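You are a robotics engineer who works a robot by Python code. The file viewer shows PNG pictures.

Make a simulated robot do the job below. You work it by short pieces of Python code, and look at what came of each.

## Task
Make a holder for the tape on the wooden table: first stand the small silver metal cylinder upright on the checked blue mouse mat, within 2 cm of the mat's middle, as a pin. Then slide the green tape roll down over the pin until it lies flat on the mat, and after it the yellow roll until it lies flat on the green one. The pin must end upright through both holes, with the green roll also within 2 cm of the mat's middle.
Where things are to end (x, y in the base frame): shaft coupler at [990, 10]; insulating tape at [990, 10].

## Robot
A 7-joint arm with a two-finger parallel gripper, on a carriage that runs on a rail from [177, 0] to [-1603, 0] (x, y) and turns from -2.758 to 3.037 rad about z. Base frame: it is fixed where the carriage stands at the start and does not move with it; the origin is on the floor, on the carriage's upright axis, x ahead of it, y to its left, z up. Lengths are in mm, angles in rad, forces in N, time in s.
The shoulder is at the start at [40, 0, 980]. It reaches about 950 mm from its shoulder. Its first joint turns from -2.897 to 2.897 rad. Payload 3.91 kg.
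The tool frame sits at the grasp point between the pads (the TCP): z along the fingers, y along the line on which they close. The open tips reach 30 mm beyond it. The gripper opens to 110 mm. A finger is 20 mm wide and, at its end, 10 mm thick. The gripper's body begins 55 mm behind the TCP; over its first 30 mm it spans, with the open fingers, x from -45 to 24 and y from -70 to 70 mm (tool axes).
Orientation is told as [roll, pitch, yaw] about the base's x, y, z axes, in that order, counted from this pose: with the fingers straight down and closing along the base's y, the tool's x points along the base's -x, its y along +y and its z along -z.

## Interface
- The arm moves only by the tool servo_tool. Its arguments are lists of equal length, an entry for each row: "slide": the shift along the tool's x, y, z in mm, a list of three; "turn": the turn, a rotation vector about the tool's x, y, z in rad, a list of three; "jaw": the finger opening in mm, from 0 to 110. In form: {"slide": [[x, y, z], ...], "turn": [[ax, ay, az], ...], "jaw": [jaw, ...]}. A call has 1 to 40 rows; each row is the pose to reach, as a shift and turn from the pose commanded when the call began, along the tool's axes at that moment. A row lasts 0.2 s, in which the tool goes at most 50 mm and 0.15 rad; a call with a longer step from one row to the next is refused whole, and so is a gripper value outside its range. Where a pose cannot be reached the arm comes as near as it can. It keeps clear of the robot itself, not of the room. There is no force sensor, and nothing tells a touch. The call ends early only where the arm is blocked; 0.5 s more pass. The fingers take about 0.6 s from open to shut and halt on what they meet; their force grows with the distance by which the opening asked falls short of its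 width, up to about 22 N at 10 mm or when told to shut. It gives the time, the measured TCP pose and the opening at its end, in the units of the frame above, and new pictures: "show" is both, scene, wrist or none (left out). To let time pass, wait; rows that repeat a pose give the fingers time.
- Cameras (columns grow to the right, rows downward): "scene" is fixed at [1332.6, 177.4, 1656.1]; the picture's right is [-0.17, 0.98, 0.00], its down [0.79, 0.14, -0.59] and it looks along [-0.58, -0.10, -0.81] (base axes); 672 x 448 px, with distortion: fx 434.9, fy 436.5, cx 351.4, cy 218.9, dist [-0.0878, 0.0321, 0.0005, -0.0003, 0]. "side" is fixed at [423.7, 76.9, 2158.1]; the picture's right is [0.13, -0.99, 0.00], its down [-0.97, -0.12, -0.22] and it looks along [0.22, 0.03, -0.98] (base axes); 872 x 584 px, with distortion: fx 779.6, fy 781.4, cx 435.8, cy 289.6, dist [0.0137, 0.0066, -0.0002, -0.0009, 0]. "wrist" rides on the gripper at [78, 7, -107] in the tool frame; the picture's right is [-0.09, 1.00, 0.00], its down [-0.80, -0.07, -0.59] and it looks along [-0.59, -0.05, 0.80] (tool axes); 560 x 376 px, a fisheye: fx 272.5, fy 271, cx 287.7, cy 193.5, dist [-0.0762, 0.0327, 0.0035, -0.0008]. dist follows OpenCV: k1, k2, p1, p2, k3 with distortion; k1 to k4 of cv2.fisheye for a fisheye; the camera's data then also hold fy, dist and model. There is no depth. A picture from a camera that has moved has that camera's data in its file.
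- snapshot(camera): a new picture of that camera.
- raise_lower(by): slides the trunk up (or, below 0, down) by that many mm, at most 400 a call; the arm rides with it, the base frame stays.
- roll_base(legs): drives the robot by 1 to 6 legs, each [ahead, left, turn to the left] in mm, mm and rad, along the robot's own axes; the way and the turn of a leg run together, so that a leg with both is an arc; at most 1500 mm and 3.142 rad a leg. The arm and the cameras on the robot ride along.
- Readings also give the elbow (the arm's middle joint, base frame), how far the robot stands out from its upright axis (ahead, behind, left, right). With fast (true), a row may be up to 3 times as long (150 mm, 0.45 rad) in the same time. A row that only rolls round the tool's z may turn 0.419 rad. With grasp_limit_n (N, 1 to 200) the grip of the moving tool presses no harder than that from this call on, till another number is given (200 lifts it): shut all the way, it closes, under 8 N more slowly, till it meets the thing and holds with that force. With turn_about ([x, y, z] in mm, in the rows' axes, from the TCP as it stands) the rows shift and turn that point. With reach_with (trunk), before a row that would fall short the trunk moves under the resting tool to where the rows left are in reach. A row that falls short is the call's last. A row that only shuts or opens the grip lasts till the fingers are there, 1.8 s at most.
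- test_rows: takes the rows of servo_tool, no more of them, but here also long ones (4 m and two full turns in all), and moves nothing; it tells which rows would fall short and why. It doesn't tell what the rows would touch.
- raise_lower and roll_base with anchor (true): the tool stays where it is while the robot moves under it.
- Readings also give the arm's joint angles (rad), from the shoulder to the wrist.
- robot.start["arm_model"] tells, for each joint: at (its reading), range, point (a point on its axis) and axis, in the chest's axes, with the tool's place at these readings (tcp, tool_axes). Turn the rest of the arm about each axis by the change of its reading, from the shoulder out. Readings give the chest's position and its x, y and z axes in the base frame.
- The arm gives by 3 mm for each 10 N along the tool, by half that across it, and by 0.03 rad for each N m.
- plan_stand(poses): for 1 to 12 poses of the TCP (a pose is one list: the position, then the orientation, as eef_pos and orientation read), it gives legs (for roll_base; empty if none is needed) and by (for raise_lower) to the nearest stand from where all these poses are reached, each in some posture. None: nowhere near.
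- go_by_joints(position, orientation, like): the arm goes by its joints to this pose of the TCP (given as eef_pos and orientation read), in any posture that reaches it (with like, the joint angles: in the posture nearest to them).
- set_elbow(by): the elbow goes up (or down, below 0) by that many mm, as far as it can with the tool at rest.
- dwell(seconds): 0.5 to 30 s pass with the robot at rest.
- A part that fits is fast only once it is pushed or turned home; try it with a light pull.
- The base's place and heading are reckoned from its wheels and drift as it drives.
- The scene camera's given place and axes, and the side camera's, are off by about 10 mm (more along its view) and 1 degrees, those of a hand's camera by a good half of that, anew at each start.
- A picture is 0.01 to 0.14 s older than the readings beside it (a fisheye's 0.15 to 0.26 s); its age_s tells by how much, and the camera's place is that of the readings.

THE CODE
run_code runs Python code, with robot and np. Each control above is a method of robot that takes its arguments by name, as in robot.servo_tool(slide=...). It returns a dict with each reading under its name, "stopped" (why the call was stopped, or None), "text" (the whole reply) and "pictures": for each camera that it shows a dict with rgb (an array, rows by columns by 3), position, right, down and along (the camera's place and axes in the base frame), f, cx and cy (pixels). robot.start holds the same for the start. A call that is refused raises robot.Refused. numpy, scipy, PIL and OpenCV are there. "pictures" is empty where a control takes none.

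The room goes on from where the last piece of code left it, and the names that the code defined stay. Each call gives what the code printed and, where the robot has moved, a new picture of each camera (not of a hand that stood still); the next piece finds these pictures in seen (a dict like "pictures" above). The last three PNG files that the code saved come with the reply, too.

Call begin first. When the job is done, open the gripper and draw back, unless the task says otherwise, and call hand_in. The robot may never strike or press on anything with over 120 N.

Request:
begin()

```text
The code runs in /workdir/runs/start0.
time_s: 0.0
eef_pos: [404.9, 29.5, 1067.7]
orientation: [-0.001, 0.002, 0.0]
opening: 110.0
joint angles: [-0.164, -0.061, -0.079, 1.981, -0.005, 1.222, 0.087]
elbow: [54.0, -1.5, 1362.6]
trunk travel left (down, up): [-425.0, 165.0]
robot x, y, heading: [0.4, -5.7, 0.009]
stands out: [450.0, 1813.0, 242.0, 209.0]
chest position: [-1.1, 0.5, 980.2]
chest axes: [[1.0, 0.0, 0.0], [0.0, 1.0, 0.0], [0.0, 0.0, 1.0]]
at 0 s; pictures: scene, wrist, side
```

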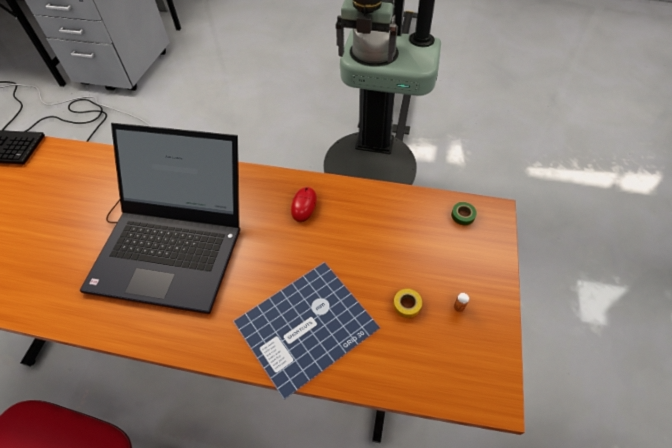

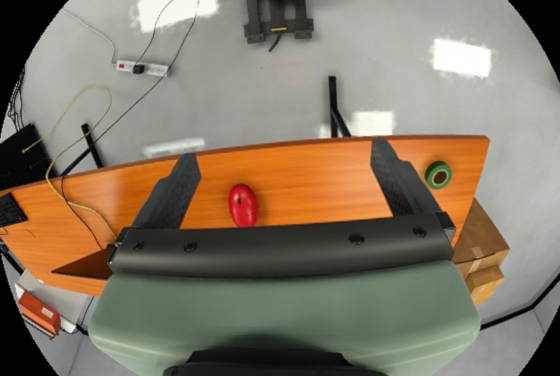

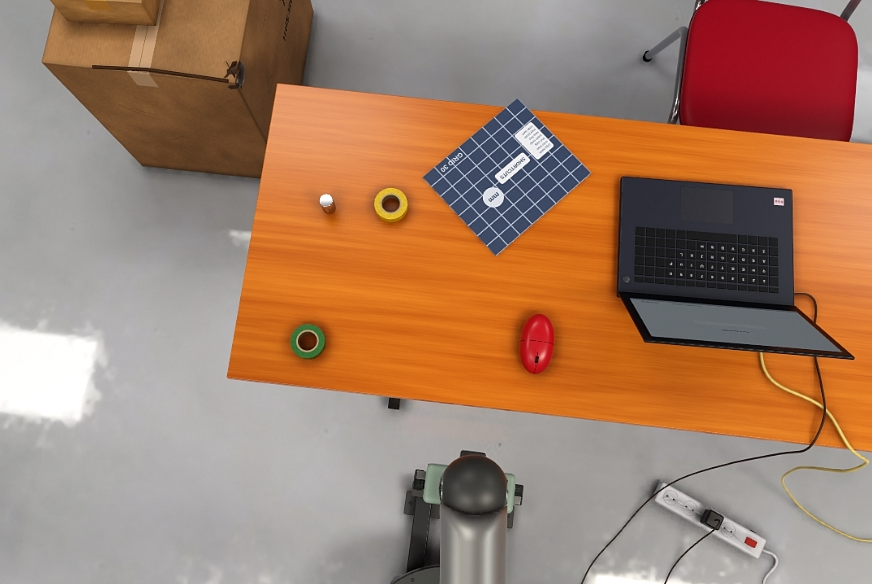

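```python
import cv2, json
from PIL import Image
s=robot.start
for k,v in s.items():
    if k!='pictures': print(k, v)
for k,p in s['pictures'].items():
    print(k,{a:(b if a!='rgb' else b.shape) for a,b in p.items()})
def crop(p,x0,y0,x1,y1,sc,name):
    im=Image.fromarray(p['rgb'][y0:y1,x0:x1]).resize(((x1-x0)*sc,(y1-y0)*sc),Image.BICUBIC); im.save(name)
crop(s['pictures']['scene'],220,180,540,420,4,'a.png')
crop(s['pictures']['side'],270,80,610,380,4,'b.png')
```

```text
stopped None
text time_s: 0.0
eef_pos: [404.9, 29.5, 1067.7]
orientation: [-0.001, 0.002, 0.0]
opening: 110.0
joint angles: [-0.164, -0.061, -0.079, 1.981, -0.005, 1.222, 0.087]
elbow: [54.0, -1.5, 1362.6]
trunk travel left (down, up): [-425.0, 165.0]
robot x, y, heading: [0.4, -5.7, 0.009]
stands out: [450.0, 1813.0, 242.0, 209.0]
chest position: [-1.1, 0.5, 980.2]
chest axes: [[1.0, 0.0, 0.0], [0.0, 1.0, 0.0], [0.0, 0.0, 1.0]]
time_s 0.0
eef_pos [404.9, 29.5, 1067.7]
orientation [-0.001, 0.002, 0.0]
opening 110.0
joint angles [-0.164, -0.061, -0.079, 1.981, -0.005, 1.222, 0.087]
elbow [54.0, -1.5, 1362.6]
trunk travel left (down, up) [-425.0, 165.0]
robot x, y, heading [0.4, -5.7, 0.009]
stands out [450.0, 1813.0, 242.0, 209.0]
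chest position [-1.1, 0.5, 980.2]
chest axes [[1.0, 0.0, 0.0], [0.0, 1.0, 0.0], [0.0, 0.0, 1.0]]
arm_model {'at': [-0.16476, -0.06039, -0.07889, 1.98077, -0.00506, 1.22103, 0.08762], 'range': [[-2.86234, 2.86234], [-1.46608, 2.05949], [-2.56563, 2.56563], [0.03491, 2.56563], [-2.86234, 2.86234], [-2.00713, 2.00713], [-3.00197, 3.00197]], 'point': [[40.0, 0.0, -160.0], [40.0, 0.0, 0.0], [33.2, -1.1, 113.8], [55.0, -0.5, 381.6], [175.7, 9.9, 377.6], [404.8, 30.0, 293.7], [404.8, 30.0, 223.7]], 'axis': [[0.0, 0.0, -1.0], [-0.164, 0.9865, 0.0], [-0.0595, -0.0099, 0.9982], [-0.0859, 0.9963, 0.0048], [0.9358, 0.0823, -0.3427], [-0.0876, 0.9962, 0.0001], [0.0, 0.0001, -1.0]], 'slides': [False, False, False, False, False, False, False], 'tcp': [404.8, 30.1, 88.7], 'tool_axes': [[-1.0, -0.0001, 0.0], [-0.0001, 1.0, 0.0001], [0.0, 0.0001, -1.0]]}
scene {'position': array([1332.6,  177.4, 1656.1]), 'right': array([-0.1747,  0.9846,  0.    ]), 'down': array([ 0.7927,  0.1407, -0.5932]), 'along': array([-0.5841, -0.1036, -0.805 ]), 'f': 434.9, 'cx': 351.4, 'cy': 218.9, 'fy': 436.5, 'dist': array([-0.0878,  0.0321,  0.0005, -0.0003,  0.    ]), 'model': 'radial', 'age_s': 0.1, 'rgb': (448, 672, 3)}
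wrist {'position': array([ 328. ,   36. , 1175.5]), 'right': array([8.88e-02, 9.96e-01, 2.00e-04]), 'down': array([ 0.8012, -0.0715,  0.5941]), 'along': array([ 0.5918, -0.0526, -0.8044]), 'f': 272.5, 'cx': 287.7, 'cy': 193.5, 'fy': 271.0, 'dist': array([-0.0762,  0.0327,  0.0035, -0.0008]), 'model': 'fisheye', 'age_s': 0.206, 'rgb': (376, 560, 3)}
side {'position': array([ 423.7,   76.9, 2158.1]), 'right': array([ 0.1265, -0.992 ,  0.    ]), 'down': array([-0.9683, -0.1234, -0.2173]), 'along': array([ 0.2155,  0.0275, -0.9761]), 'f': 779.6, 'cx': 435.8, 'cy': 289.6, 'fy': 781.4, 'dist': array([ 0.0137,  0.0066, -0.0002, -0.0009,  0.    ]), 'model': 'radial', 'age_s': 0.071, 'rgb': (584, 872, 3)}
at 0 s; pictures: a.png, b.png
```

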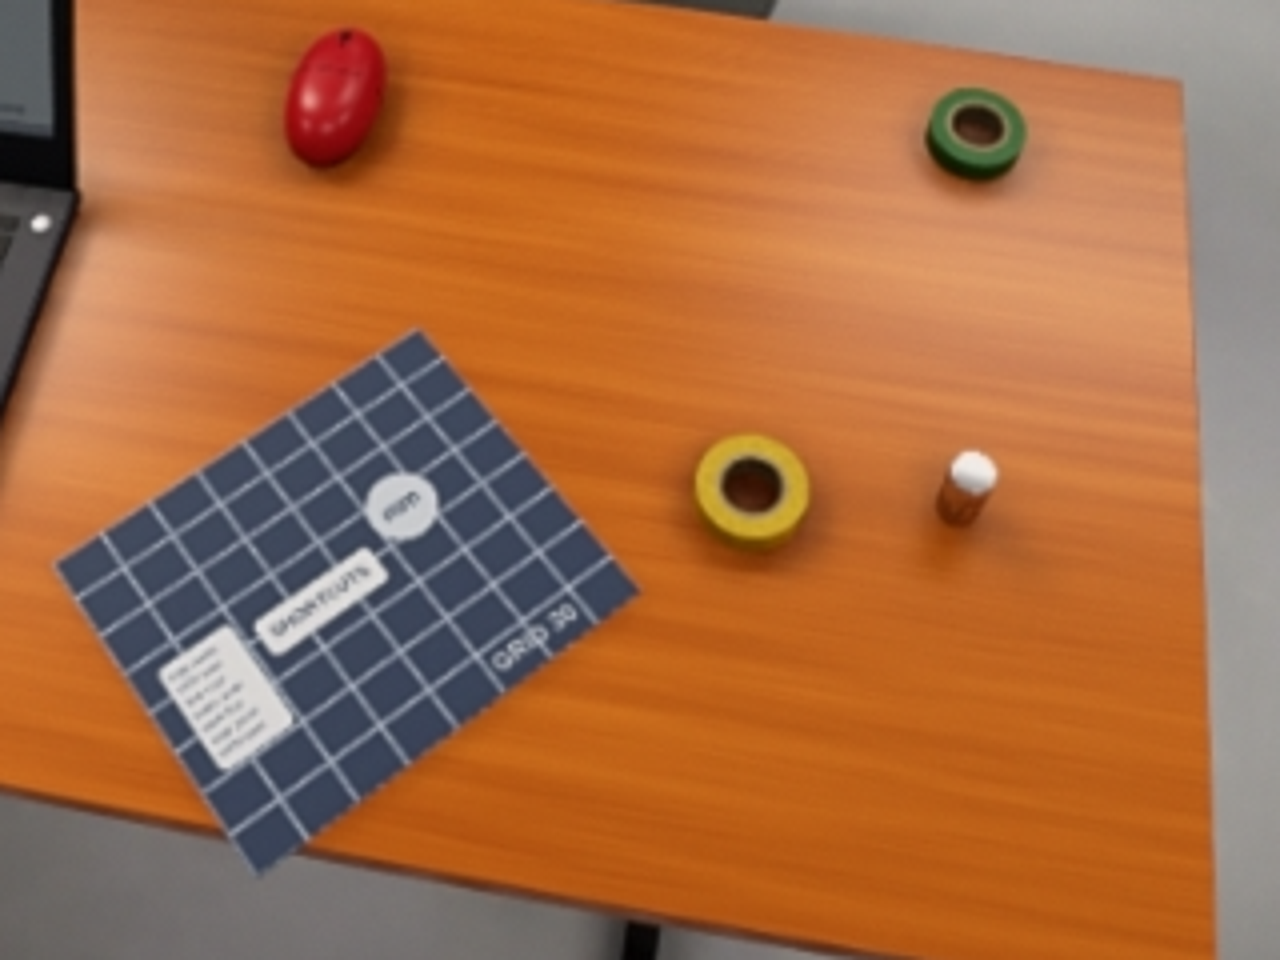

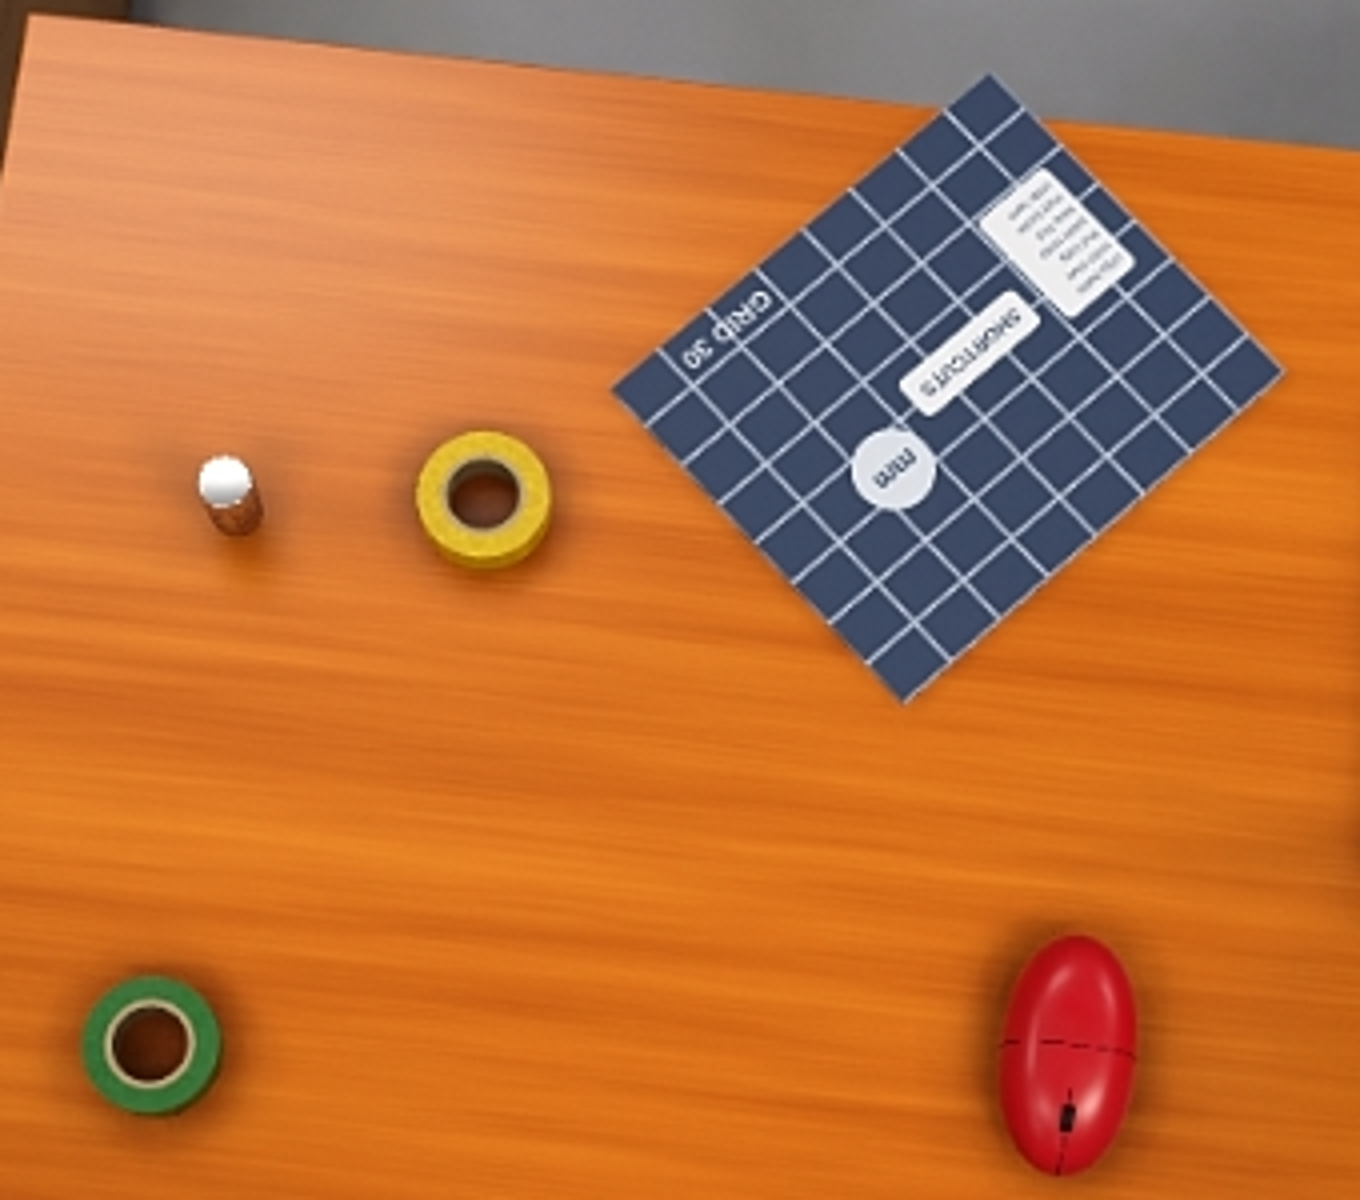

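```python
from scipy.spatial.transform import Rotation as Rot
from scipy.optimize import least_squares
np.set_printoptions(precision=3,suppress=True,linewidth=160)
def Kmat(p): return np.array([[p['f'],0,p['cx']],[0,p['fy'],p['cy']],[0,0,1.]])
def Rcam(p):
    M=np.array([p['right'],p['down'],p['along']],float).T
    u,_,vt=np.linalg.svd(M); return u@vt
def und(p,uv):
    uv=np.array(uv,float).reshape(-1,1,2)
    if p['model']=='fisheye': n=cv2.fisheye.undistortPoints(uv,Kmat(p),np.array(p['dist'],float))
    else: n=cv2.undistortPoints(uv,Kmat(p),np.array(p['dist'],float))
    n=n.reshape(-1,2); d=np.c_[n,np.ones(len(n))]
    return d/np.linalg.norm(d,axis=1)[:,None]
def rays(p,uv): return und(p,uv)@Rcam(p).T
def onz(p,uv,z):
    d=rays(p,uv); o=np.array(p['position'],float)
    return (o+d*((z-o[2])/d[:,2])[:,None]).squeeze()
def projc(p,c):
    c=np.array(c,float).reshape(-1,3)
    if p['model']=='fisheye':
        r=np.hypot(c[:,0],c[:,1]); th=np.arctan2(r,c[:,2]); k=p['dist']
        td=th*(1+k[0]*th**2+k[1]*th**4+k[2]*th**6+k[3]*th**8)
        s=td/np.maximum(r,1e-9)
        return np.c_[p['f']*c[:,0]*s+p['cx'],p['fy']*c[:,1]*s+p['cy']]
    return cv2.projectPoints(c.reshape(-1,1,3),np.zeros(3),np.zeros(3),Kmat(p),np.array(p['dist'],float))[0].reshape(-1,2)
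def proj(p,X):
    X=np.array(X,float).reshape(-1,3)
    return projc(p,(X-np.array(p['position']))@Rcam(p))
def tri(obs):
    A=np.zeros((3,3));b=np.zeros(3);L=[]
    for p,uv in obs:
        d=rays(p,uv)[0];o=np.array(p['position'],float);M=np.eye(3)-np.outer(d,d);A+=M;b+=M@o;L.append((M,o))
    X=np.linalg.solve(A,b); return X,np.array([np.linalg.norm(M@(X-o)) for M,o in L])
S0=s['pictures']
a=lambda x,y:(220+(x+.5)/4-.5,180+(y+.5)/4-.5)
b=lambda x,y:(270+(x+.5)/4-.5,80+(y+.5)/4-.5)
F0={'pin':(a(973,472),b(225,480)),'yel':(a(752,485),b(484,494)),'grn':(a(977,126),b(150,1043)),
'm1':(a(419,329),b(904,704)),'m2':(a(640,593),b(611,388)),'m3':(a(259,877),b(990,72)),'m4':(a(54,566),b(1285,372)),'mm':(a(402,506),b(894,469)),
'tc1':(a(1183,82),(227.5,377.5)),'tc2':((524,432),b(28,15))}
for k,(u,v) in F0.items(): print(k,*tri([(S0['scene'],u),(S0['side'],v)]))
print(tri([(S0['scene'],F0['grn'][0]),(S0['side'],F0['grn'][1]),(S0['wrist'],(440,175))]))
```

```text
pin [870.124 342.293 785.182] [3.44 3.44]
yel [886.383 224.299 760.82 ] [2.69 2.69]
grn [609.549 340.472 762.915] [5.551 5.551]
m1 [812.886  16.313 749.227] [2.505 2.505]
m2 [952.984 171.968 742.442] [1.58 1.58]
m3 [1138.086    6.223  744.973] [0.775 0.775]
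m4 [ 998.802 -148.945  750.638] [0.172 0.172]
mm [927.437  32.343 748.263] [1.161 1.161]
tc1 [528.03  480.838 739.635] [9.239 9.239]
tc2 [1116.766  487.115  727.157] [2.107 2.107]
(array([611.755, 336.429, 760.478]), array([10.34 ,  2.293,  9.856]))
at 0 s; pictures: none, as the robot has not moved
```

```python
sd=S0['side'];sc=S0['scene']
print('edge',onz(sd,[(228,378),(394,397),(600,420),(870,450)],745))
print('leg',onz(sd,[(394,408)],30), onz(S0['wrist'],[(332,76)],30))
print('laptop',tri([(sc,(238,135)),(sd,(642,342))]),tri([(sc,(211,313)),(sd,(621,177))]))
for pitch in (0,-0.25,-0.35,-0.5,-0.6):
  for yaw in (0,2.9):
    Rm=Rot.from_euler('y',pitch)*Rot.from_euler('z',yaw)
    e=list(Rm.as_euler('xyz'))
    try: print(pitch,yaw,robot.plan_stand(poses=[[990,10,780]+e,[990,10,860]+e,[870,342,780]+e,[610,340,780]+e])['text'])
    except Exception as ex: print(ex)
crop(sc,300,0,480,200,4,'a.png')
crop(S0['wrist'],80,100,500,300,3,'b.png')
```

```text
edge [[ 526.087  468.715  745.   ]
 [ 530.047  166.356  745.   ]
 [ 536.273 -205.019  745.   ]
 [ 545.201 -681.962  745.   ]]
leg [554.649 207.536  30.   ] [566.513 203.717  30.   ]
laptop (array([ 643.948, -212.807,  969.445]), array([1.949, 1.949])) (array([ 993.055, -203.199,  759.178]), array([1.668, 1.668]))
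0 0 legs: None
by: None
0 2.9 legs: None
by: None
-0.25 0 legs: None
by: None
-0.25 2.9 legs: None
by: None
-0.35 0 legs: [[181.0, 0.0, 0.0]]
by: 0.0
-0.35 2.9 legs: [[181.0, 0.0, 0.0]]
by: 0.0
-0.5 0 legs: [[181.0, 0.0, 0.0]]
by: 0.0
-0.5 2.9 legs: [[181.0, 0.0, 0.0]]
by: 0.0
-0.6 0 legs: [[181.0, 0.0, 0.0]]
by: 0.0
-0.6 2.9 legs: [[181.0, 0.0, 0.0]]
by: 0.0
at 0 s; pictures: scene, wrist, side, a.png, b.png
```

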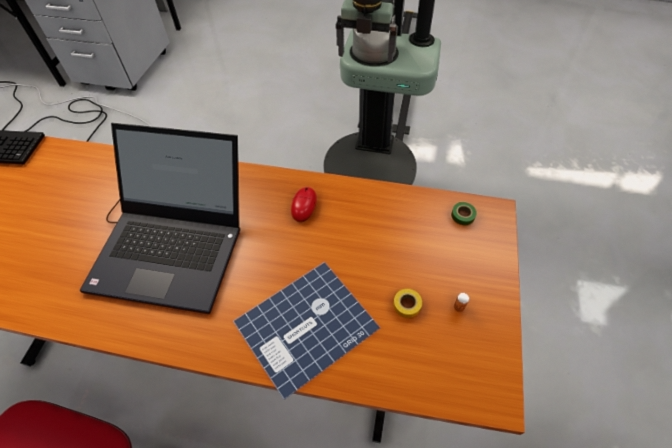

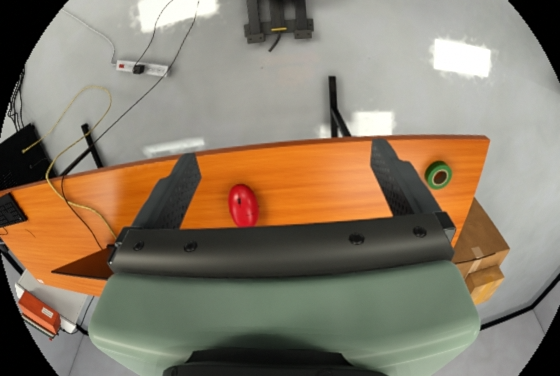

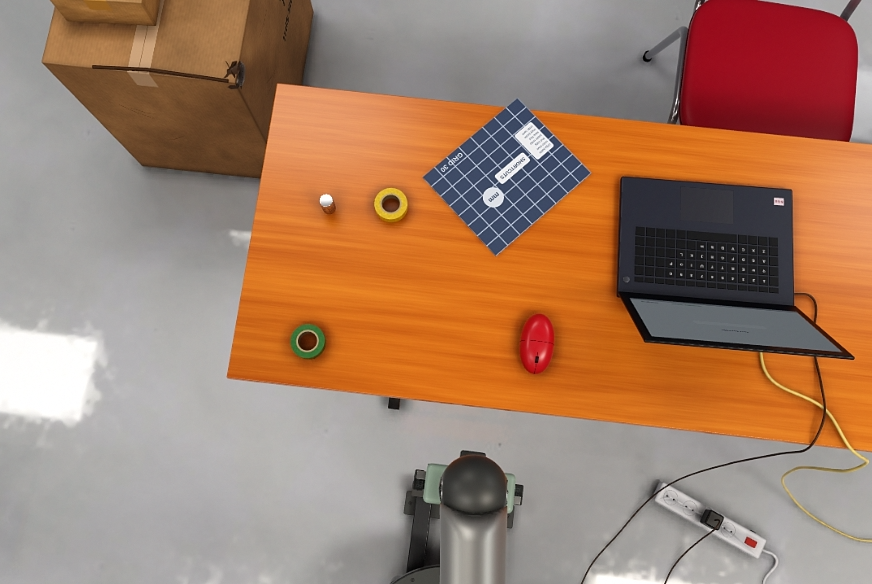

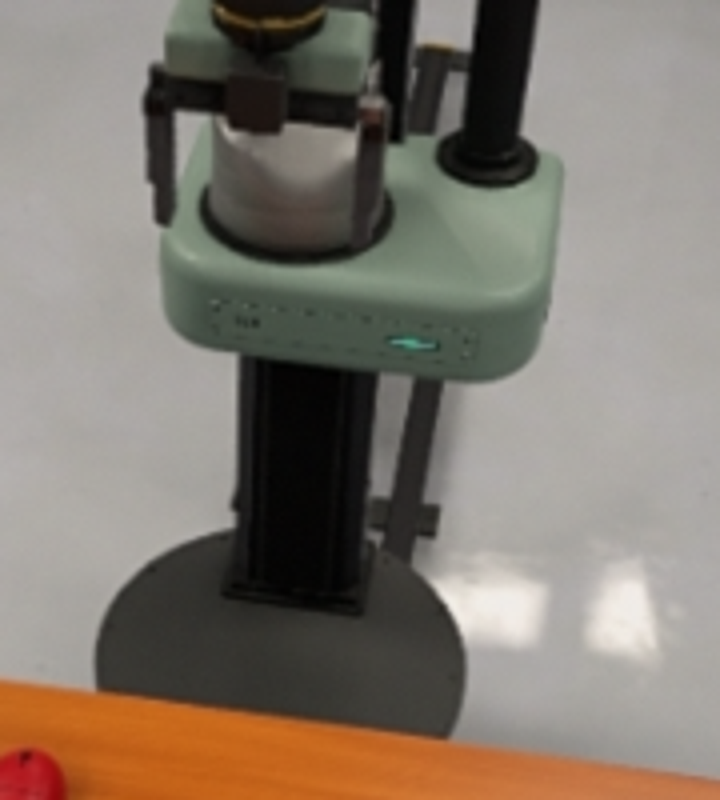

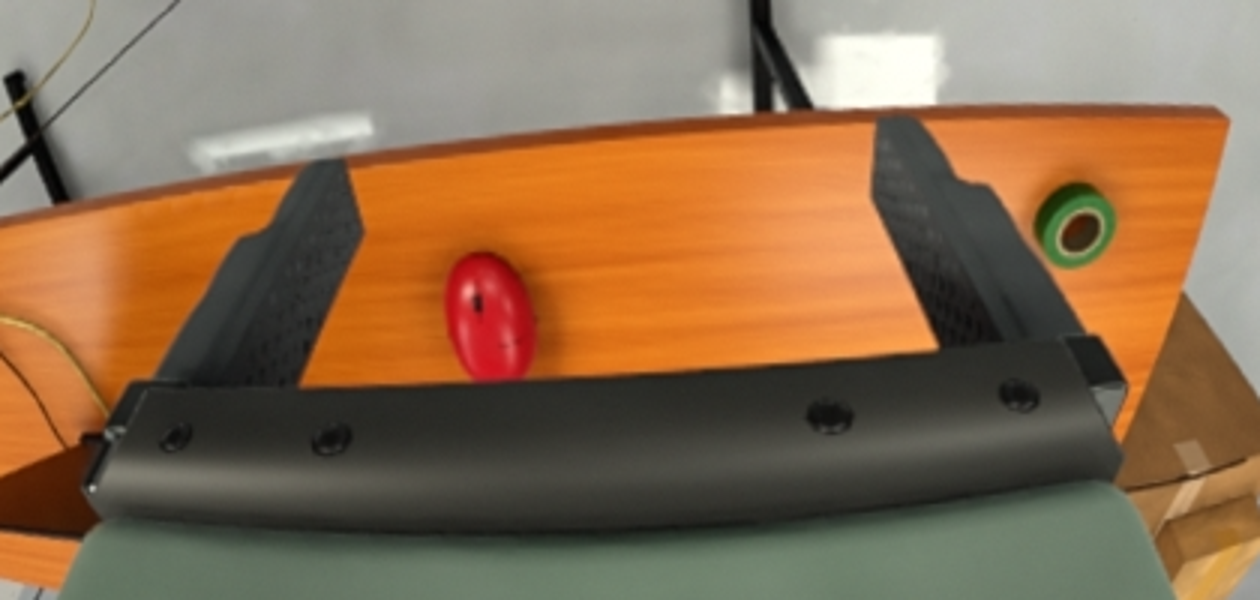

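```python
r=robot.roll_base(legs=[[175,0,0]])
print(r['text'])
```

```text
time_s: 1.6
eef_pos: [579.7, 31.4, 1069.3]
orientation: [-0.001, 0.002, 0.0]
opening: 110.0
joint angles: [-0.164, -0.061, -0.079, 1.981, -0.005, 1.222, 0.087]
elbow: [227.9, 1.9, 1362.1]
trunk travel left (down, up): [-425.0, 165.0]
robot x, y, heading: [177.4, -2.2, 0.001]
stands out: [450.0, 1988.0, 242.0, 209.0]
chest position: [174.8, 0.2, 980.2]
chest axes: [[1.0, 0.0, 0.0], [0.0, 1.0, 0.0], [0.0, 0.0, 1.0]]
at 2 s; pictures: scene, wrist, side
```

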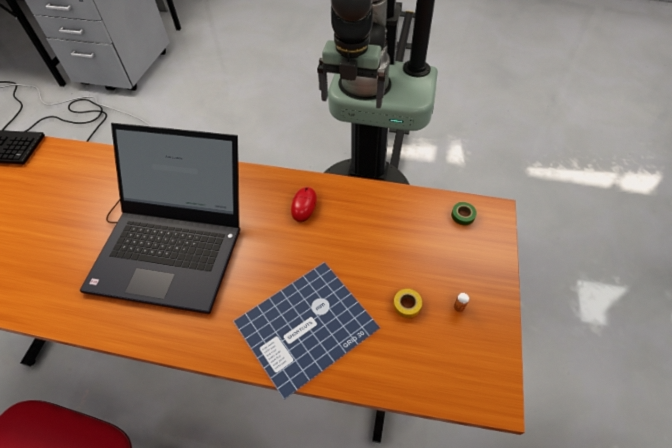

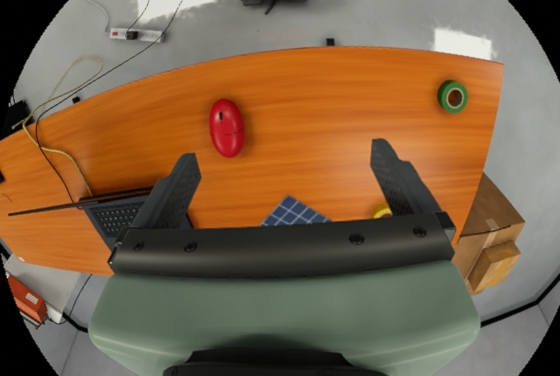

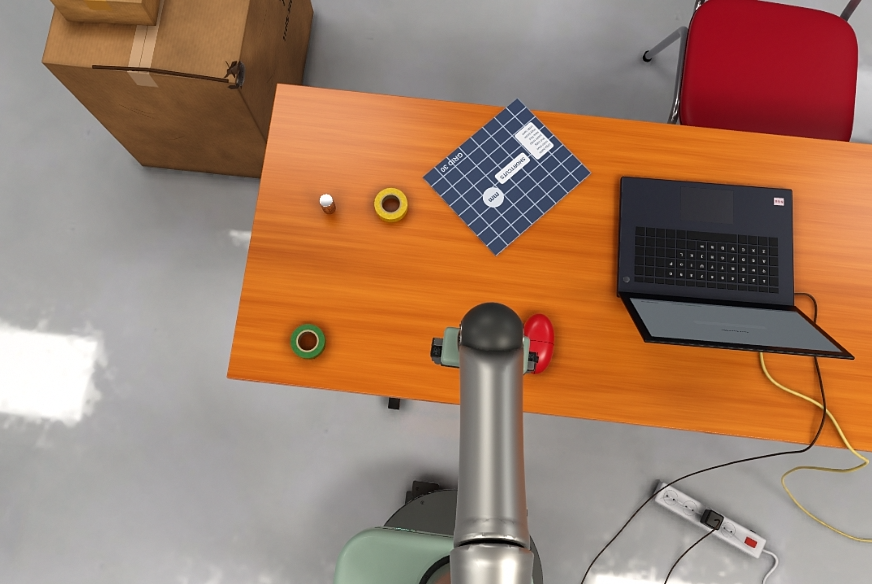

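```python
R0=np.diag([-1.,1,-1])
def Rof(o): return Rot.from_euler('xyz',o).as_matrix()@R0
def ori(R): return Rot.from_matrix(R@R0).as_euler('xyz')
def RT(psi,th,flip=np.pi): return (Rot.from_euler('z',psi)*Rot.from_euler('y',-th)*Rot.from_euler('z',flip)).as_matrix()@R0
am=s['arm_model']
def fk(q,chest=(175.5,0,980)):
    R=np.eye(3);t=np.zeros(3);pts=[]
    for i in range(7):
        ax=np.array(am['axis'][i]);ax/=np.linalg.norm(ax);p=np.array(am['point'][i])
        Ri=Rot.from_rotvec(ax*(q[i]-am['at'][i])).as_matrix()
        pts.append(R@p+t+chest)
        t=R@(p-Ri@p)+t;R=R@Ri
    return R@np.array(am['tcp'])+t+chest,R@np.array(am['tool_axes']).T,pts
def ik(P,R,q0):
    def f(q):
        p,Rr,_=fk(q); return np.r_[p-P,300*Rot.from_matrix(Rr@R.T).as_rotvec(),1.0*(q-q0)]
    o=least_squares(f,q0); return o.x,np.abs(o.fun[:6]).max()
q0=np.array([0,0.8,0,0.8,0,1.0,2.8])
for psi in (-0.5,-0.3,0.3,0.5):
  for th in (0.45,0.55):
    for z in (778,860):
        print(psi,th,z,*ik(np.array([980,10,z]),RT(psi,th),q0))
print(fk(r['joint angles'])[0])
```

```text
-0.5 0.45 778 [-0.242  1.147 -0.366  0.98   0.107  0.671  3.718] 0.003953290774646768
-0.5 0.45 860 [-0.228  1.033 -0.339  0.96   0.056  0.796  3.715] 0.0038330326193088344
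-0.5 0.55 778 [-0.319  1.136 -0.468  1.078  0.15   0.533  3.735] 0.0048827335929905
-0.5 0.55 860 [-0.303  1.01  -0.435  1.068  0.074  0.651  3.739] 0.004544113318957227
-0.3 0.45 778 [-0.183  1.109 -0.27   1.035  0.119  0.595  3.469] 0.003280767787276175
-0.3 0.45 860 [-0.172  0.995 -0.251  1.016  0.073  0.723  3.476] 0.0030219659925299434
-0.3 0.55 778 [-0.241  1.086 -0.344  1.139  0.168  0.438  3.462] 0.004517785704824922
-0.3 0.55 860 [-0.23   0.962 -0.323  1.129  0.1    0.562  3.481] 0.004207815515084696
0.3 0.45 778 [0.079 1.093 0.113 1.041 0.087 0.587 2.731] 0.003161396283152424
0.3 0.45 860 [0.07  0.981 0.096 1.022 0.096 0.716 2.749] 0.0024785036109177807
0.3 0.55 778 [0.128 1.063 0.181 1.145 0.091 0.426 2.688] 0.0045917358627866845
0.3 0.55 860 [0.112 0.942 0.151 1.135 0.115 0.554 2.705] 0.003952993035885809
0.5 0.45 778 [0.147 1.125 0.217 0.99  0.08  0.658 2.498] 0.003076504631086018
0.5 0.45 860 [0.135 1.013 0.193 0.97  0.101 0.785 2.52 ] 0.0023376453214517985
0.5 0.55 778 [0.216 1.104 0.311 1.089 0.081 0.515 2.443] 0.004745382641431584
0.5 0.55 860 [0.197 0.981 0.272 1.078 0.122 0.638 2.464] 0.00406468341111686
[ 580.006   29.762 1068.842]
at 2 s; pictures: none, as the robot has not moved
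```

```python
cmd={'P':np.array([580.0,30.2,1068.5]),'R':Rof([0,0.001,0]),'jaw':110}
LOG=[]
def rows_to(P,R,step,rstep,jaw,hold=0,ease=True):
    dP=cmd['R'].T@(np.array(P,float)-cmd['P']); rv=Rot.from_matrix(cmd['R'].T@R).as_rotvec()
    n=max(1,int(np.ceil(max(np.linalg.norm(dP)/step,np.linalg.norm(rv)/rstep))))
    f=np.arange(1,n+1)/n
    if ease and n>=2:
        n2=int(np.ceil(n*1.6)); f=(1-np.cos(np.pi*np.arange(1,n2+1)/n2))/2
    f=np.r_[f,np.ones(hold)]
    return dict(slide=[list(map(float,dP*x)) for x in f],turn=[list(map(float,rv*x)) for x in f],jaw=[float(jaw)]*len(f))
def mv(P=None,R=None,jaw=None,step=40,rstep=0.13,hold=1,show=None,test=True,**kw):
    P=cmd['P'] if P is None else np.array(P,float); R=cmd['R'] if R is None else R; jaw=cmd['jaw'] if jaw is None else jaw
    rows=rows_to(P,R,step,rstep,jaw,hold)
    assert len(rows['jaw'])<=40,len(rows['jaw'])
    if show: kw['show']=show
    r=robot.servo_tool(**rows,**kw)
    cmd.update(P=P.copy(),R=R.copy(),jaw=jaw)
    e=np.array(r['eef_pos'])-P; er=Rot.from_matrix(Rof(r['orientation'])@R.T).as_rotvec()
    print('pos',r['eef_pos'],'err',e.round(1),er.round(3),'open',r['opening'],'q',r['joint angles'],'stop',r['stopped'],'chest z',r['chest position'][2])
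    LOG.append((P.copy(),R.copy(),r))
    if r['stopped'] or np.linalg.norm(e)>8: print(r['text']); raise RuntimeError('move fell short')
    return r
def tst(P,R):
    rows=rows_to(P,R,45,0.14,cmd['jaw'],0,False); print(robot.test_rows(**rows)['text'])
# first to the left, away from the laptop
r=mv([640,200,1050],RT(0.3,0,0))
tst([640,200,1050],RT(0.3,0,2.6))
```

```text
pos [640.0, 200.5, 1051.1] err [0.  0.5 1.1] [-0.006  0.002 -0.003] open 110.0 q [-0.353, 0.22, 0.105, 1.7, -0.026, 1.227, 0.166] stop None chest z 980.2
every row is in reach
at 4 s; pictures: scene, wrist, side
```

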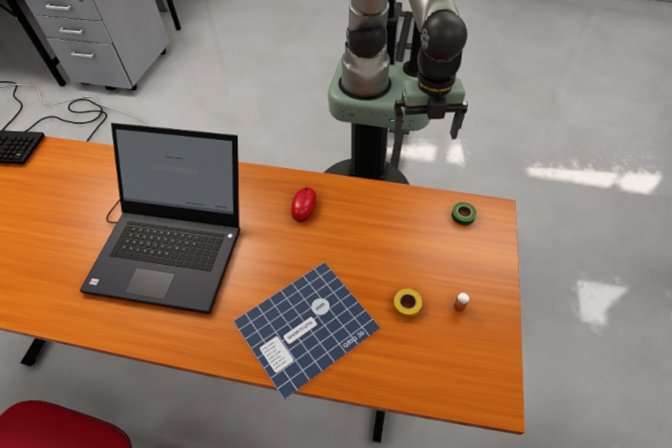

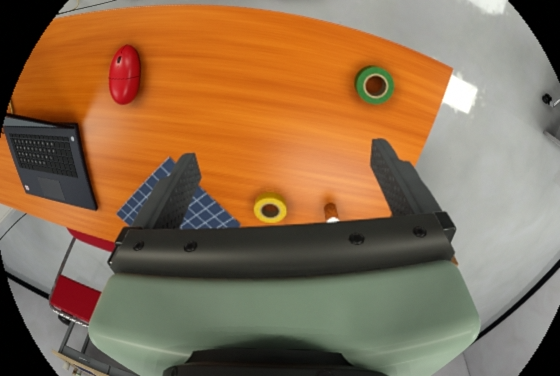

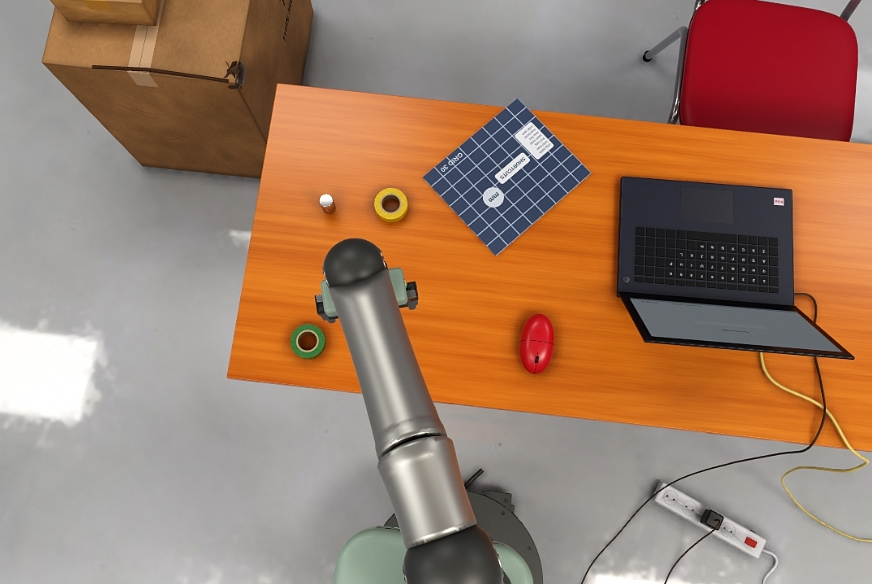

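```python
V=[]
def view(tag):
    r=robot.snapshot(camera='wrist'); p=r['pictures']['wrist']
    last=LOG[-1][2]
    V.append(dict(tag=tag,p=p,P=np.array(last['eef_pos']),R=Rof(last['orientation']),cP=cmd['P'].copy(),cR=cmd['R'].copy(),q=np.array(last['joint angles'])))
    return p
def sheet(ps,name,sc=1.5,cols=2):
    ims=[cv2.resize(p['rgb'],None,fx=sc,fy=sc,interpolation=cv2.INTER_CUBIC) for p in ps]
    while len(ims)%cols: ims.append(np.zeros_like(ims[0]))
    Image.fromarray(np.vstack([np.hstack(ims[i:i+cols]) for i in range(0,len(ims),cols)])).save(name)
mv([800,130,960],RT(0.1,0.1,0),hold=3); view('a')
mv([930,40,920],RT(0.0,0.3,0),hold=3); view('b')
mv([930,60,920],RT(0.0,0.3,-0.8),hold=3); view('c')
mv([930,60,920],RT(0.0,0.3,-1.6),hold=3); view('d')
sheet([v['p'] for v in V],'a.png')
print(robot.snapshot(camera='wrist')['text'])
```

```text
pos [799.5, 128.6, 960.1] err [-0.5 -1.4  0.1] [ 0.001 -0.004  0.003] open 110.0 q [-0.213, 0.564, 0.014, 1.44, -0.021, 1.035, 0.129] stop None chest z 979.6
pos [930.1, 39.4, 922.1] err [ 0.1 -0.6  2.1] [ 0.     0.002 -0.002] open 110.0 q [-0.072, 0.831, -0.021, 1.1, -0.003, 0.915, 0.063] stop None chest z 979.6
pos [930.8, 60.0, 921.4] err [0.8 0.  1.4] [ 0.003 -0.    -0.002] open 110.0 q [-0.188, 0.84, -0.192, 1.1, 0.152, 0.916, 0.806] stop None chest z 979.6
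pos [931.1, 59.7, 920.2] err [ 1.1 -0.3  0.2] [ 0.002 -0.004  0.006] open 110.0 q [-0.272, 0.857, -0.354, 1.1, 0.309, 0.927, 1.524] stop None chest z 979.6
taken
at 15 s; pictures: scene, wrist, side, a.png
```

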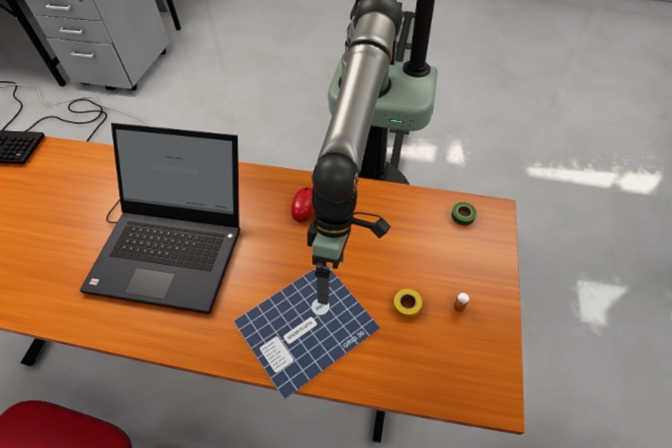

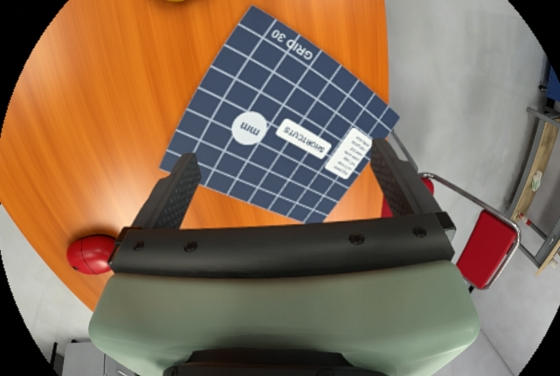

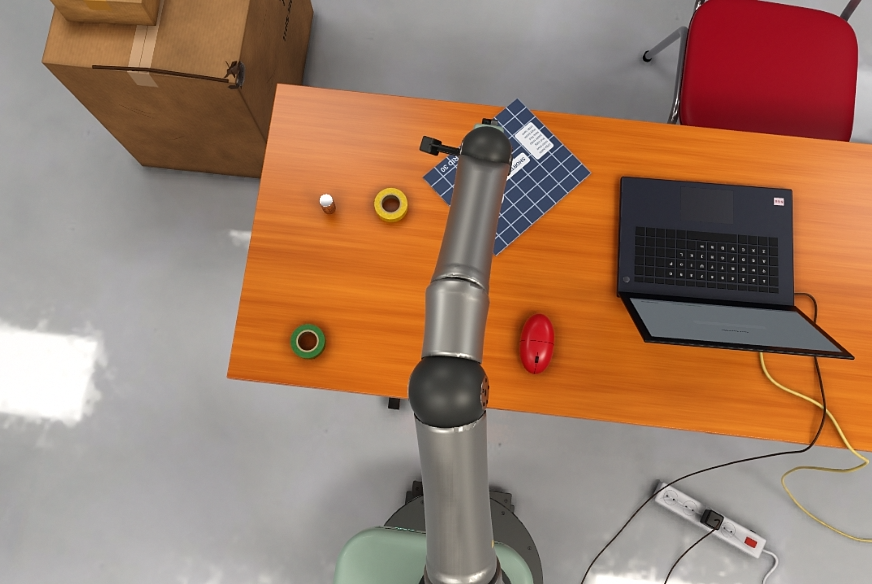

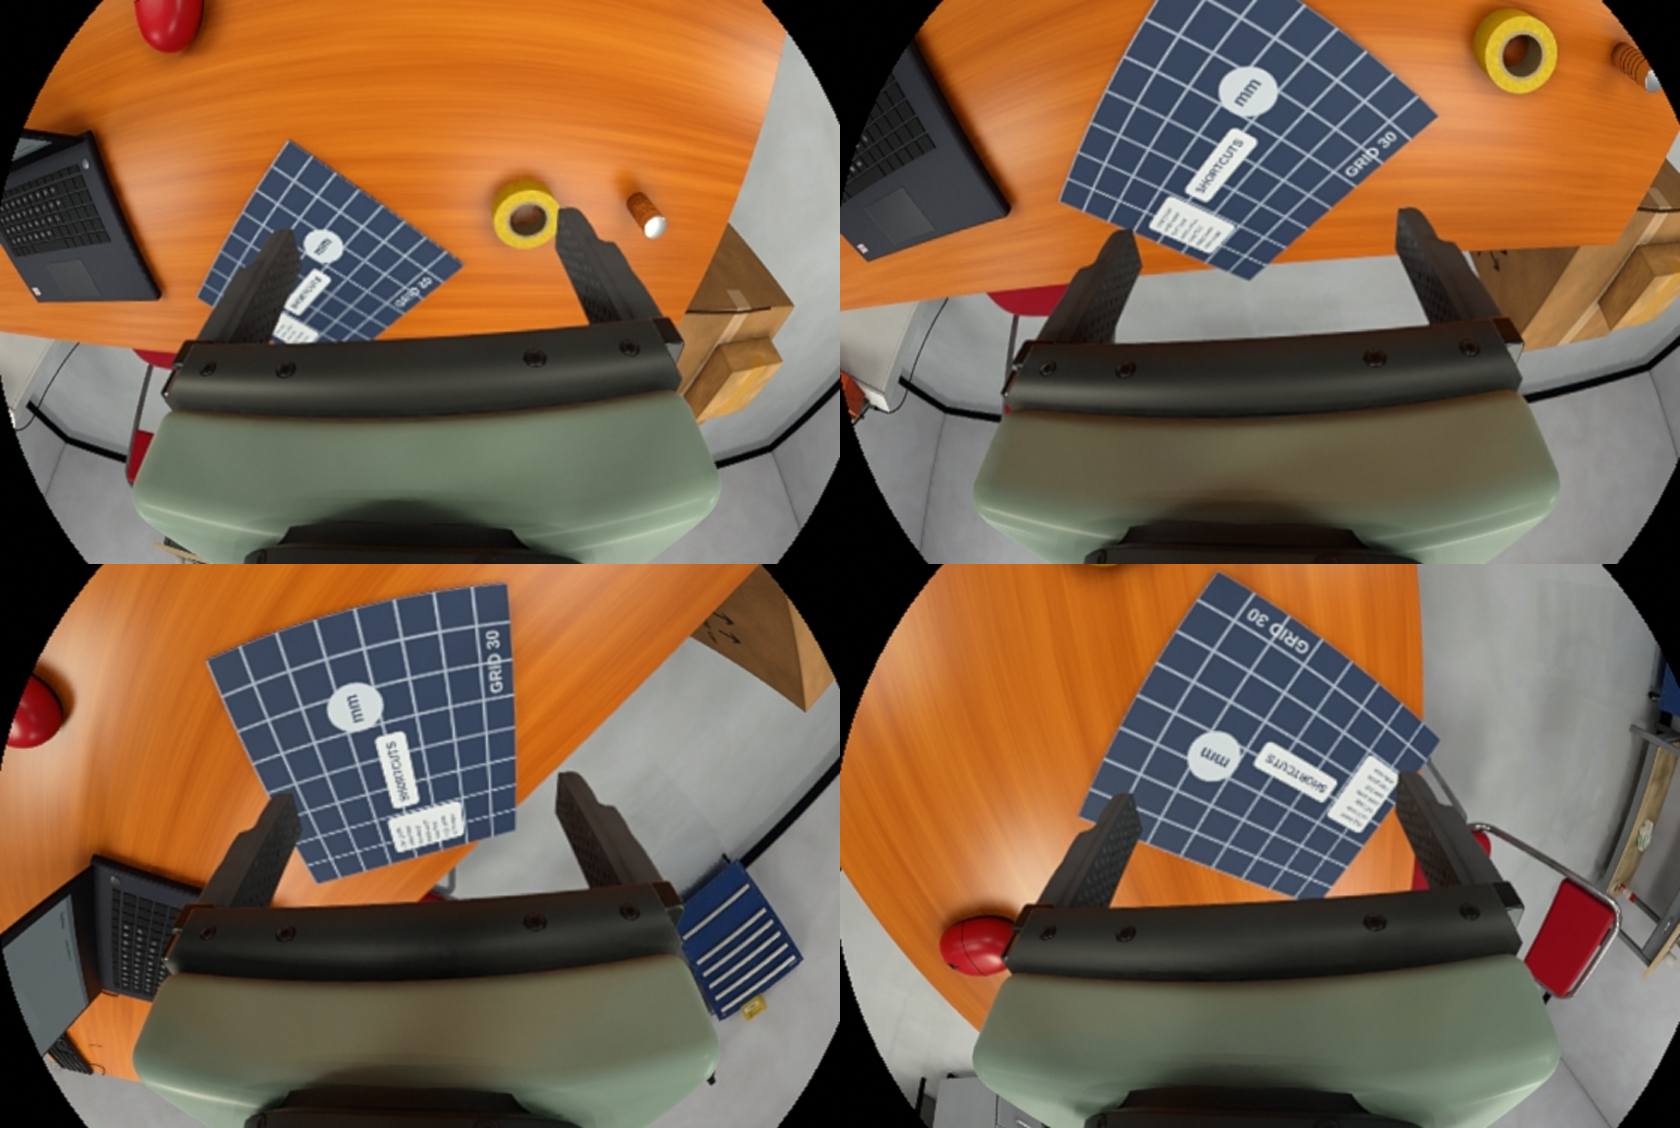

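```python
mv([940,30,920],RT(0.2,0.4,-2.4),hold=3); view('e')
mv([965,10,900],RT(0.4,0.5),hold=3); view('f')
mv([970,5,830],RT(0.4,0.5),hold=3); view('g')
mv([930,110,870],RT(0.6,0.5),hold=3); view('h')
sheet([v['p'] for v in V[4:]],'a.png')
```

```text
pos [939.4, 29.1, 920.5] err [-0.6 -0.9  0.5] [ 0.002 -0.002 -0.002] open 110.0 q [-0.239, 0.838, -0.405, 1.168, 0.51, 0.826, 1.941] stop None chest z 979.6
pos [965.6, 11.3, 900.4] err [0.6 1.3 0.4] [ 0.002 -0.     0.004] open 110.0 q [-0.157, 0.909, -0.389, 1.117, 0.731, 0.799, 2.292] stop None chest z 979.6
pos [970.2, 5.0, 830.6] err [0.2 0.  0.6] [ 0.    -0.001  0.004] open 110.0 q [-0.122, 1.002, -0.335, 1.126, 0.777, 0.698, 2.218] stop None chest z 979.6
pos [929.9, 110.1, 869.6] err [-0.1  0.1 -0.4] [-0.    -0.001  0.001] open 110.0 q [-0.255, 0.86, -0.29, 1.276, 0.737, 0.693, 2.152] stop None chest z 979.6
at 22 s; pictures: scene, wrist, side, a.png
```

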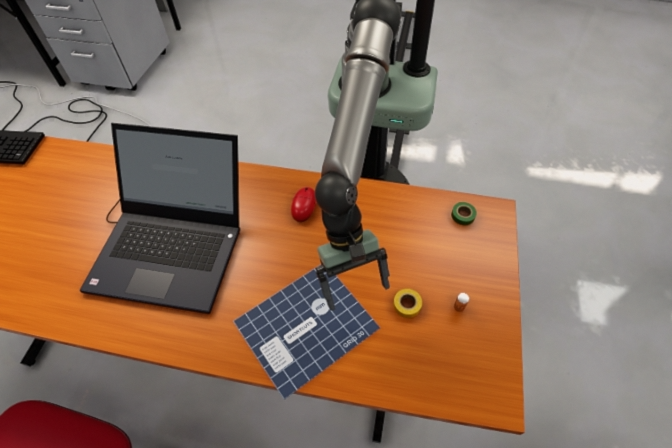

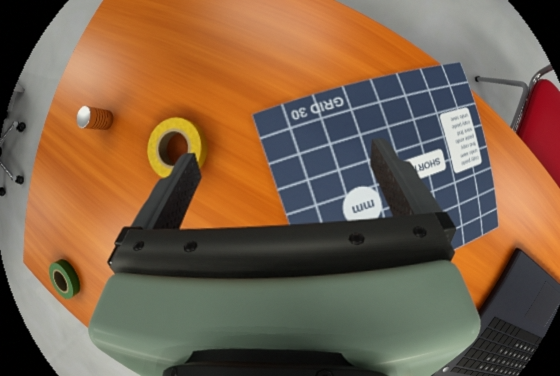

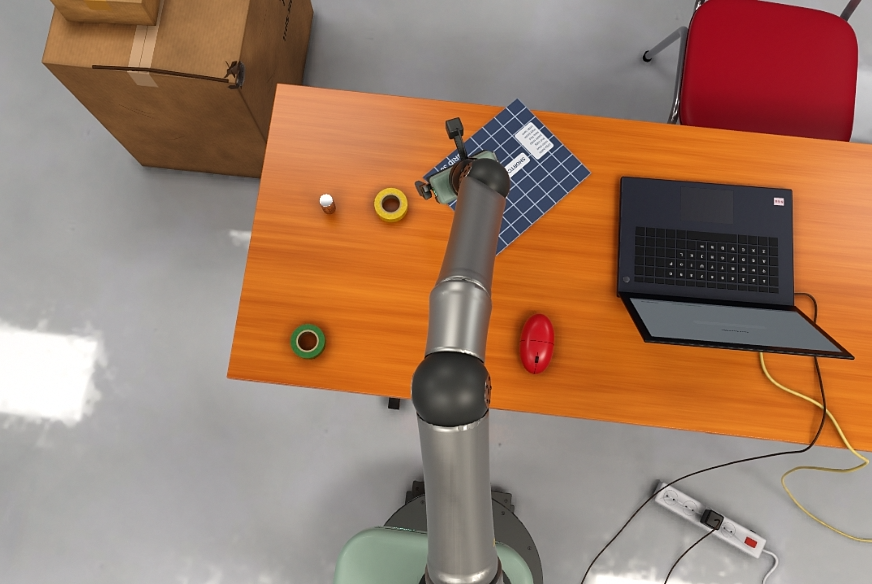

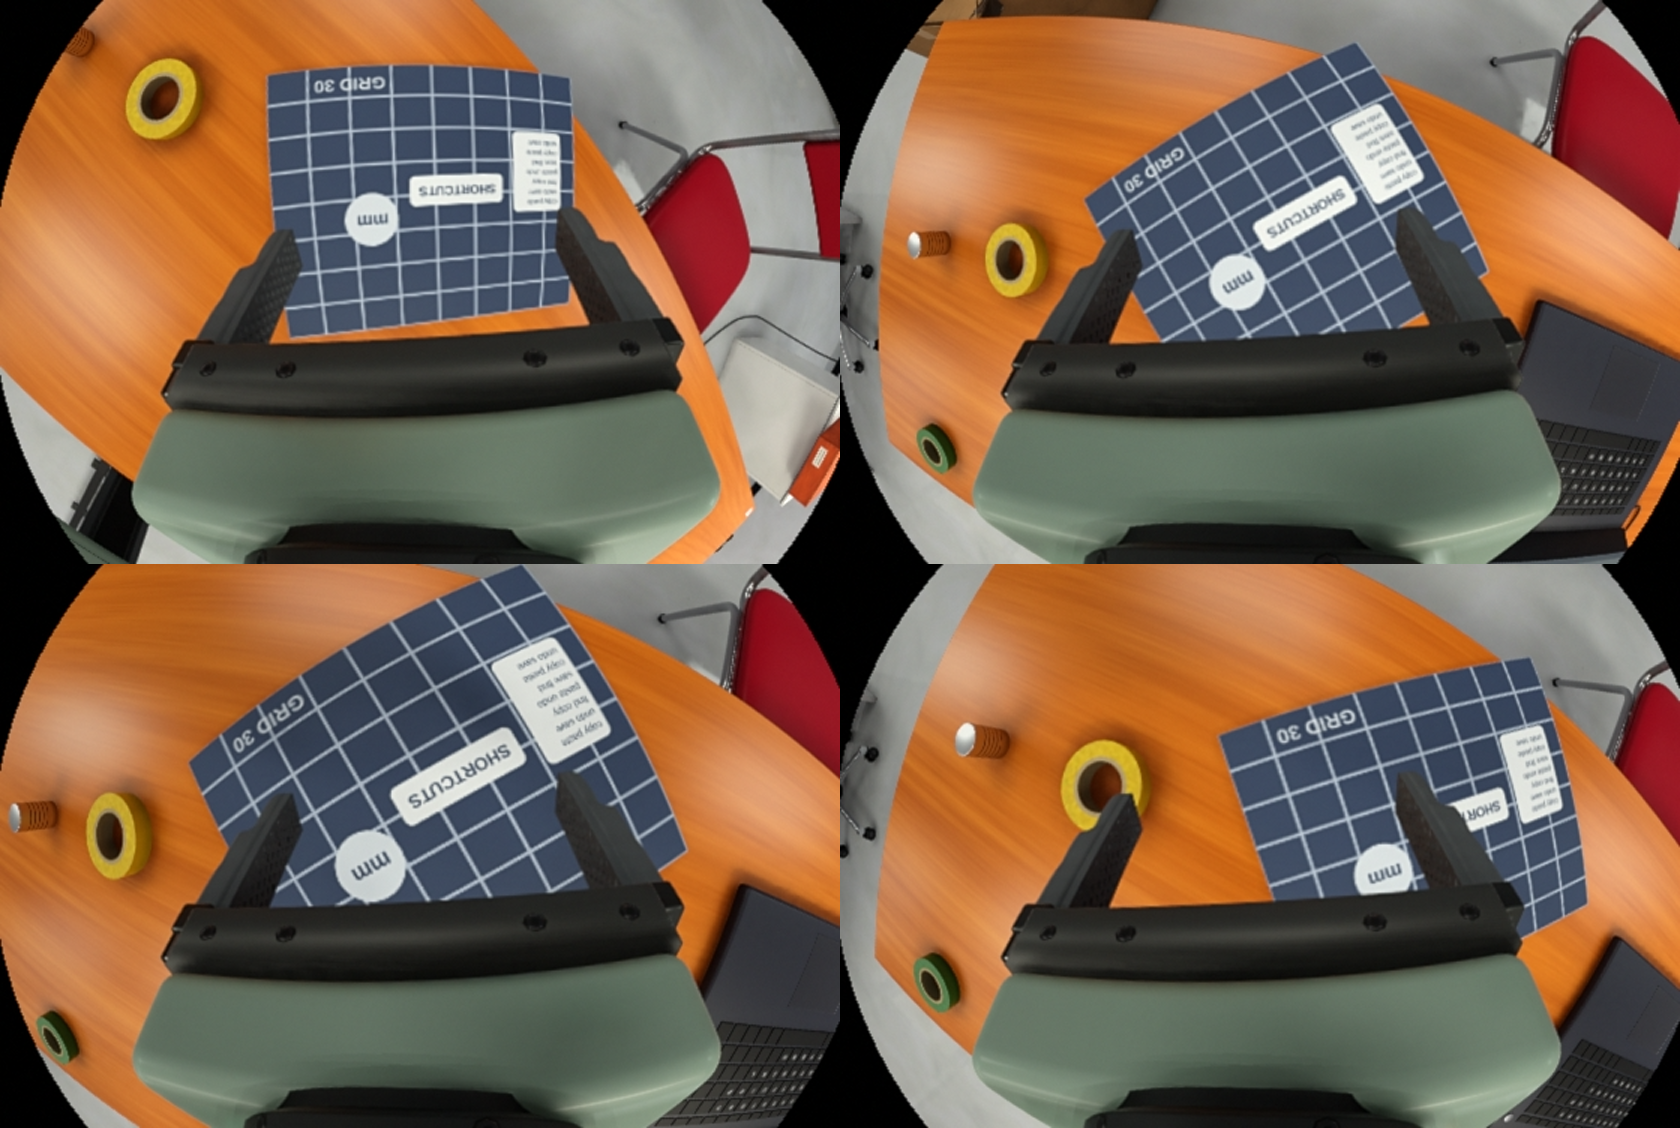

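```python
def sh(x,y,i,sc=1.5): return ((x+.5-(i%2)*560*sc)/sc-.5,(y+.5-(i//2)*376*sc)/sc-.5)
C={'m1':[(0,sh(289,140,0)),(2,sh(207,661,2)),(3,sh(1080,817,3)),(4,sh(289,338,0))],
'm2':[(0,sh(463,265,0)),(1,sh(1438,117,1)),(2,sh(506,584,2)),(3,sh(1216,572,3)),(4,sh(268,75,0)),(5,sh(1085,200,1)),(6,sh(190,764,2)),(7,sh(1220,736,3))],
'm3':[(1,sh(1251,280,1)),(2,sh(515,830,2)),(3,sh(1439,740,3)),(4,sh(569,77,0)),(5,sh(1356,43,1)),(7,sh(1531,658,3))],
'm4':[(0,sh(198,297,0)),(1,sh(1060,201,1)),(2,sh(317,884,2)),(4,sh(568,301,0)),(5,sh(1488,272,1)),(6,sh(688,851,2)),(7,sh(1587,903,3))]}
MC={}
for k,l in C.items():
    X,e=tri([(V[i]['p'],uv) for i,uv in l]); MC[k]=X; print(k,X,e)
cen=np.mean(list(MC.values()),0);print(cen)
U=(MC['m4']-MC['m1']+MC['m3']-MC['m2'])/2;W=(MC['m2']-MC['m1']+MC['m3']-MC['m4'])/2
print(np.linalg.norm(U),np.linalg.norm(W),np.arctan2(U[1],U[0]),np.arctan2(W[1],W[0]))
mat=np.array([cen[0],cen[1],cen[2],np.arctan2(U[1],U[0]),np.linalg.norm(U)/8,np.linalg.norm(W)/7])
def matpt(m,ij):
    ij=np.array(ij,float).reshape(-1,2);u=(ij[:,0]-4)*m[4];v=(ij[:,1]-3.5)*m[5];c,s_=np.cos(m[3]),np.sin(m[3])
    return np.c_[m[0]+c*u-s_*v,m[1]+s_*u+c*v,np.full(len(u),m[2])]
N=40
gi,gj=np.meshgrid(np.arange(-N,9*N)/N,np.arange(-N,8*N)/N)
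def rectify(p,m):
    uv=proj(p,matpt(m,np.c_[gi.ravel(),gj.ravel()])).astype(np.float32).reshape(gi.shape+(2,))
    return cv2.remap(p['rgb'],uv[...,0],uv[...,1],cv2.INTER_CUBIC)
sheet([{'rgb':rectify(v['p'],mat)} for v in V],'a.png',1,4)
```

```text
m1 [826.753  12.799 746.803] [1.408 2.92  0.442 1.499]
m2 [962.049 166.101 749.069] [2.716 4.051 1.99  3.296 1.13  1.321 1.753 5.282]
m3 [1139.982    8.334  752.045] [1.712 1.605 2.406 0.778 0.975 3.884]
m4 [1009.494 -144.913  747.727] [2.299 3.31  2.17  0.201 0.865 1.309 3.6  ]
[984.569  10.581 748.911]
239.59740918774523 202.88940171891267 -0.7186573104977335 0.8565048369577933
at 22 s; pictures: a.png
```

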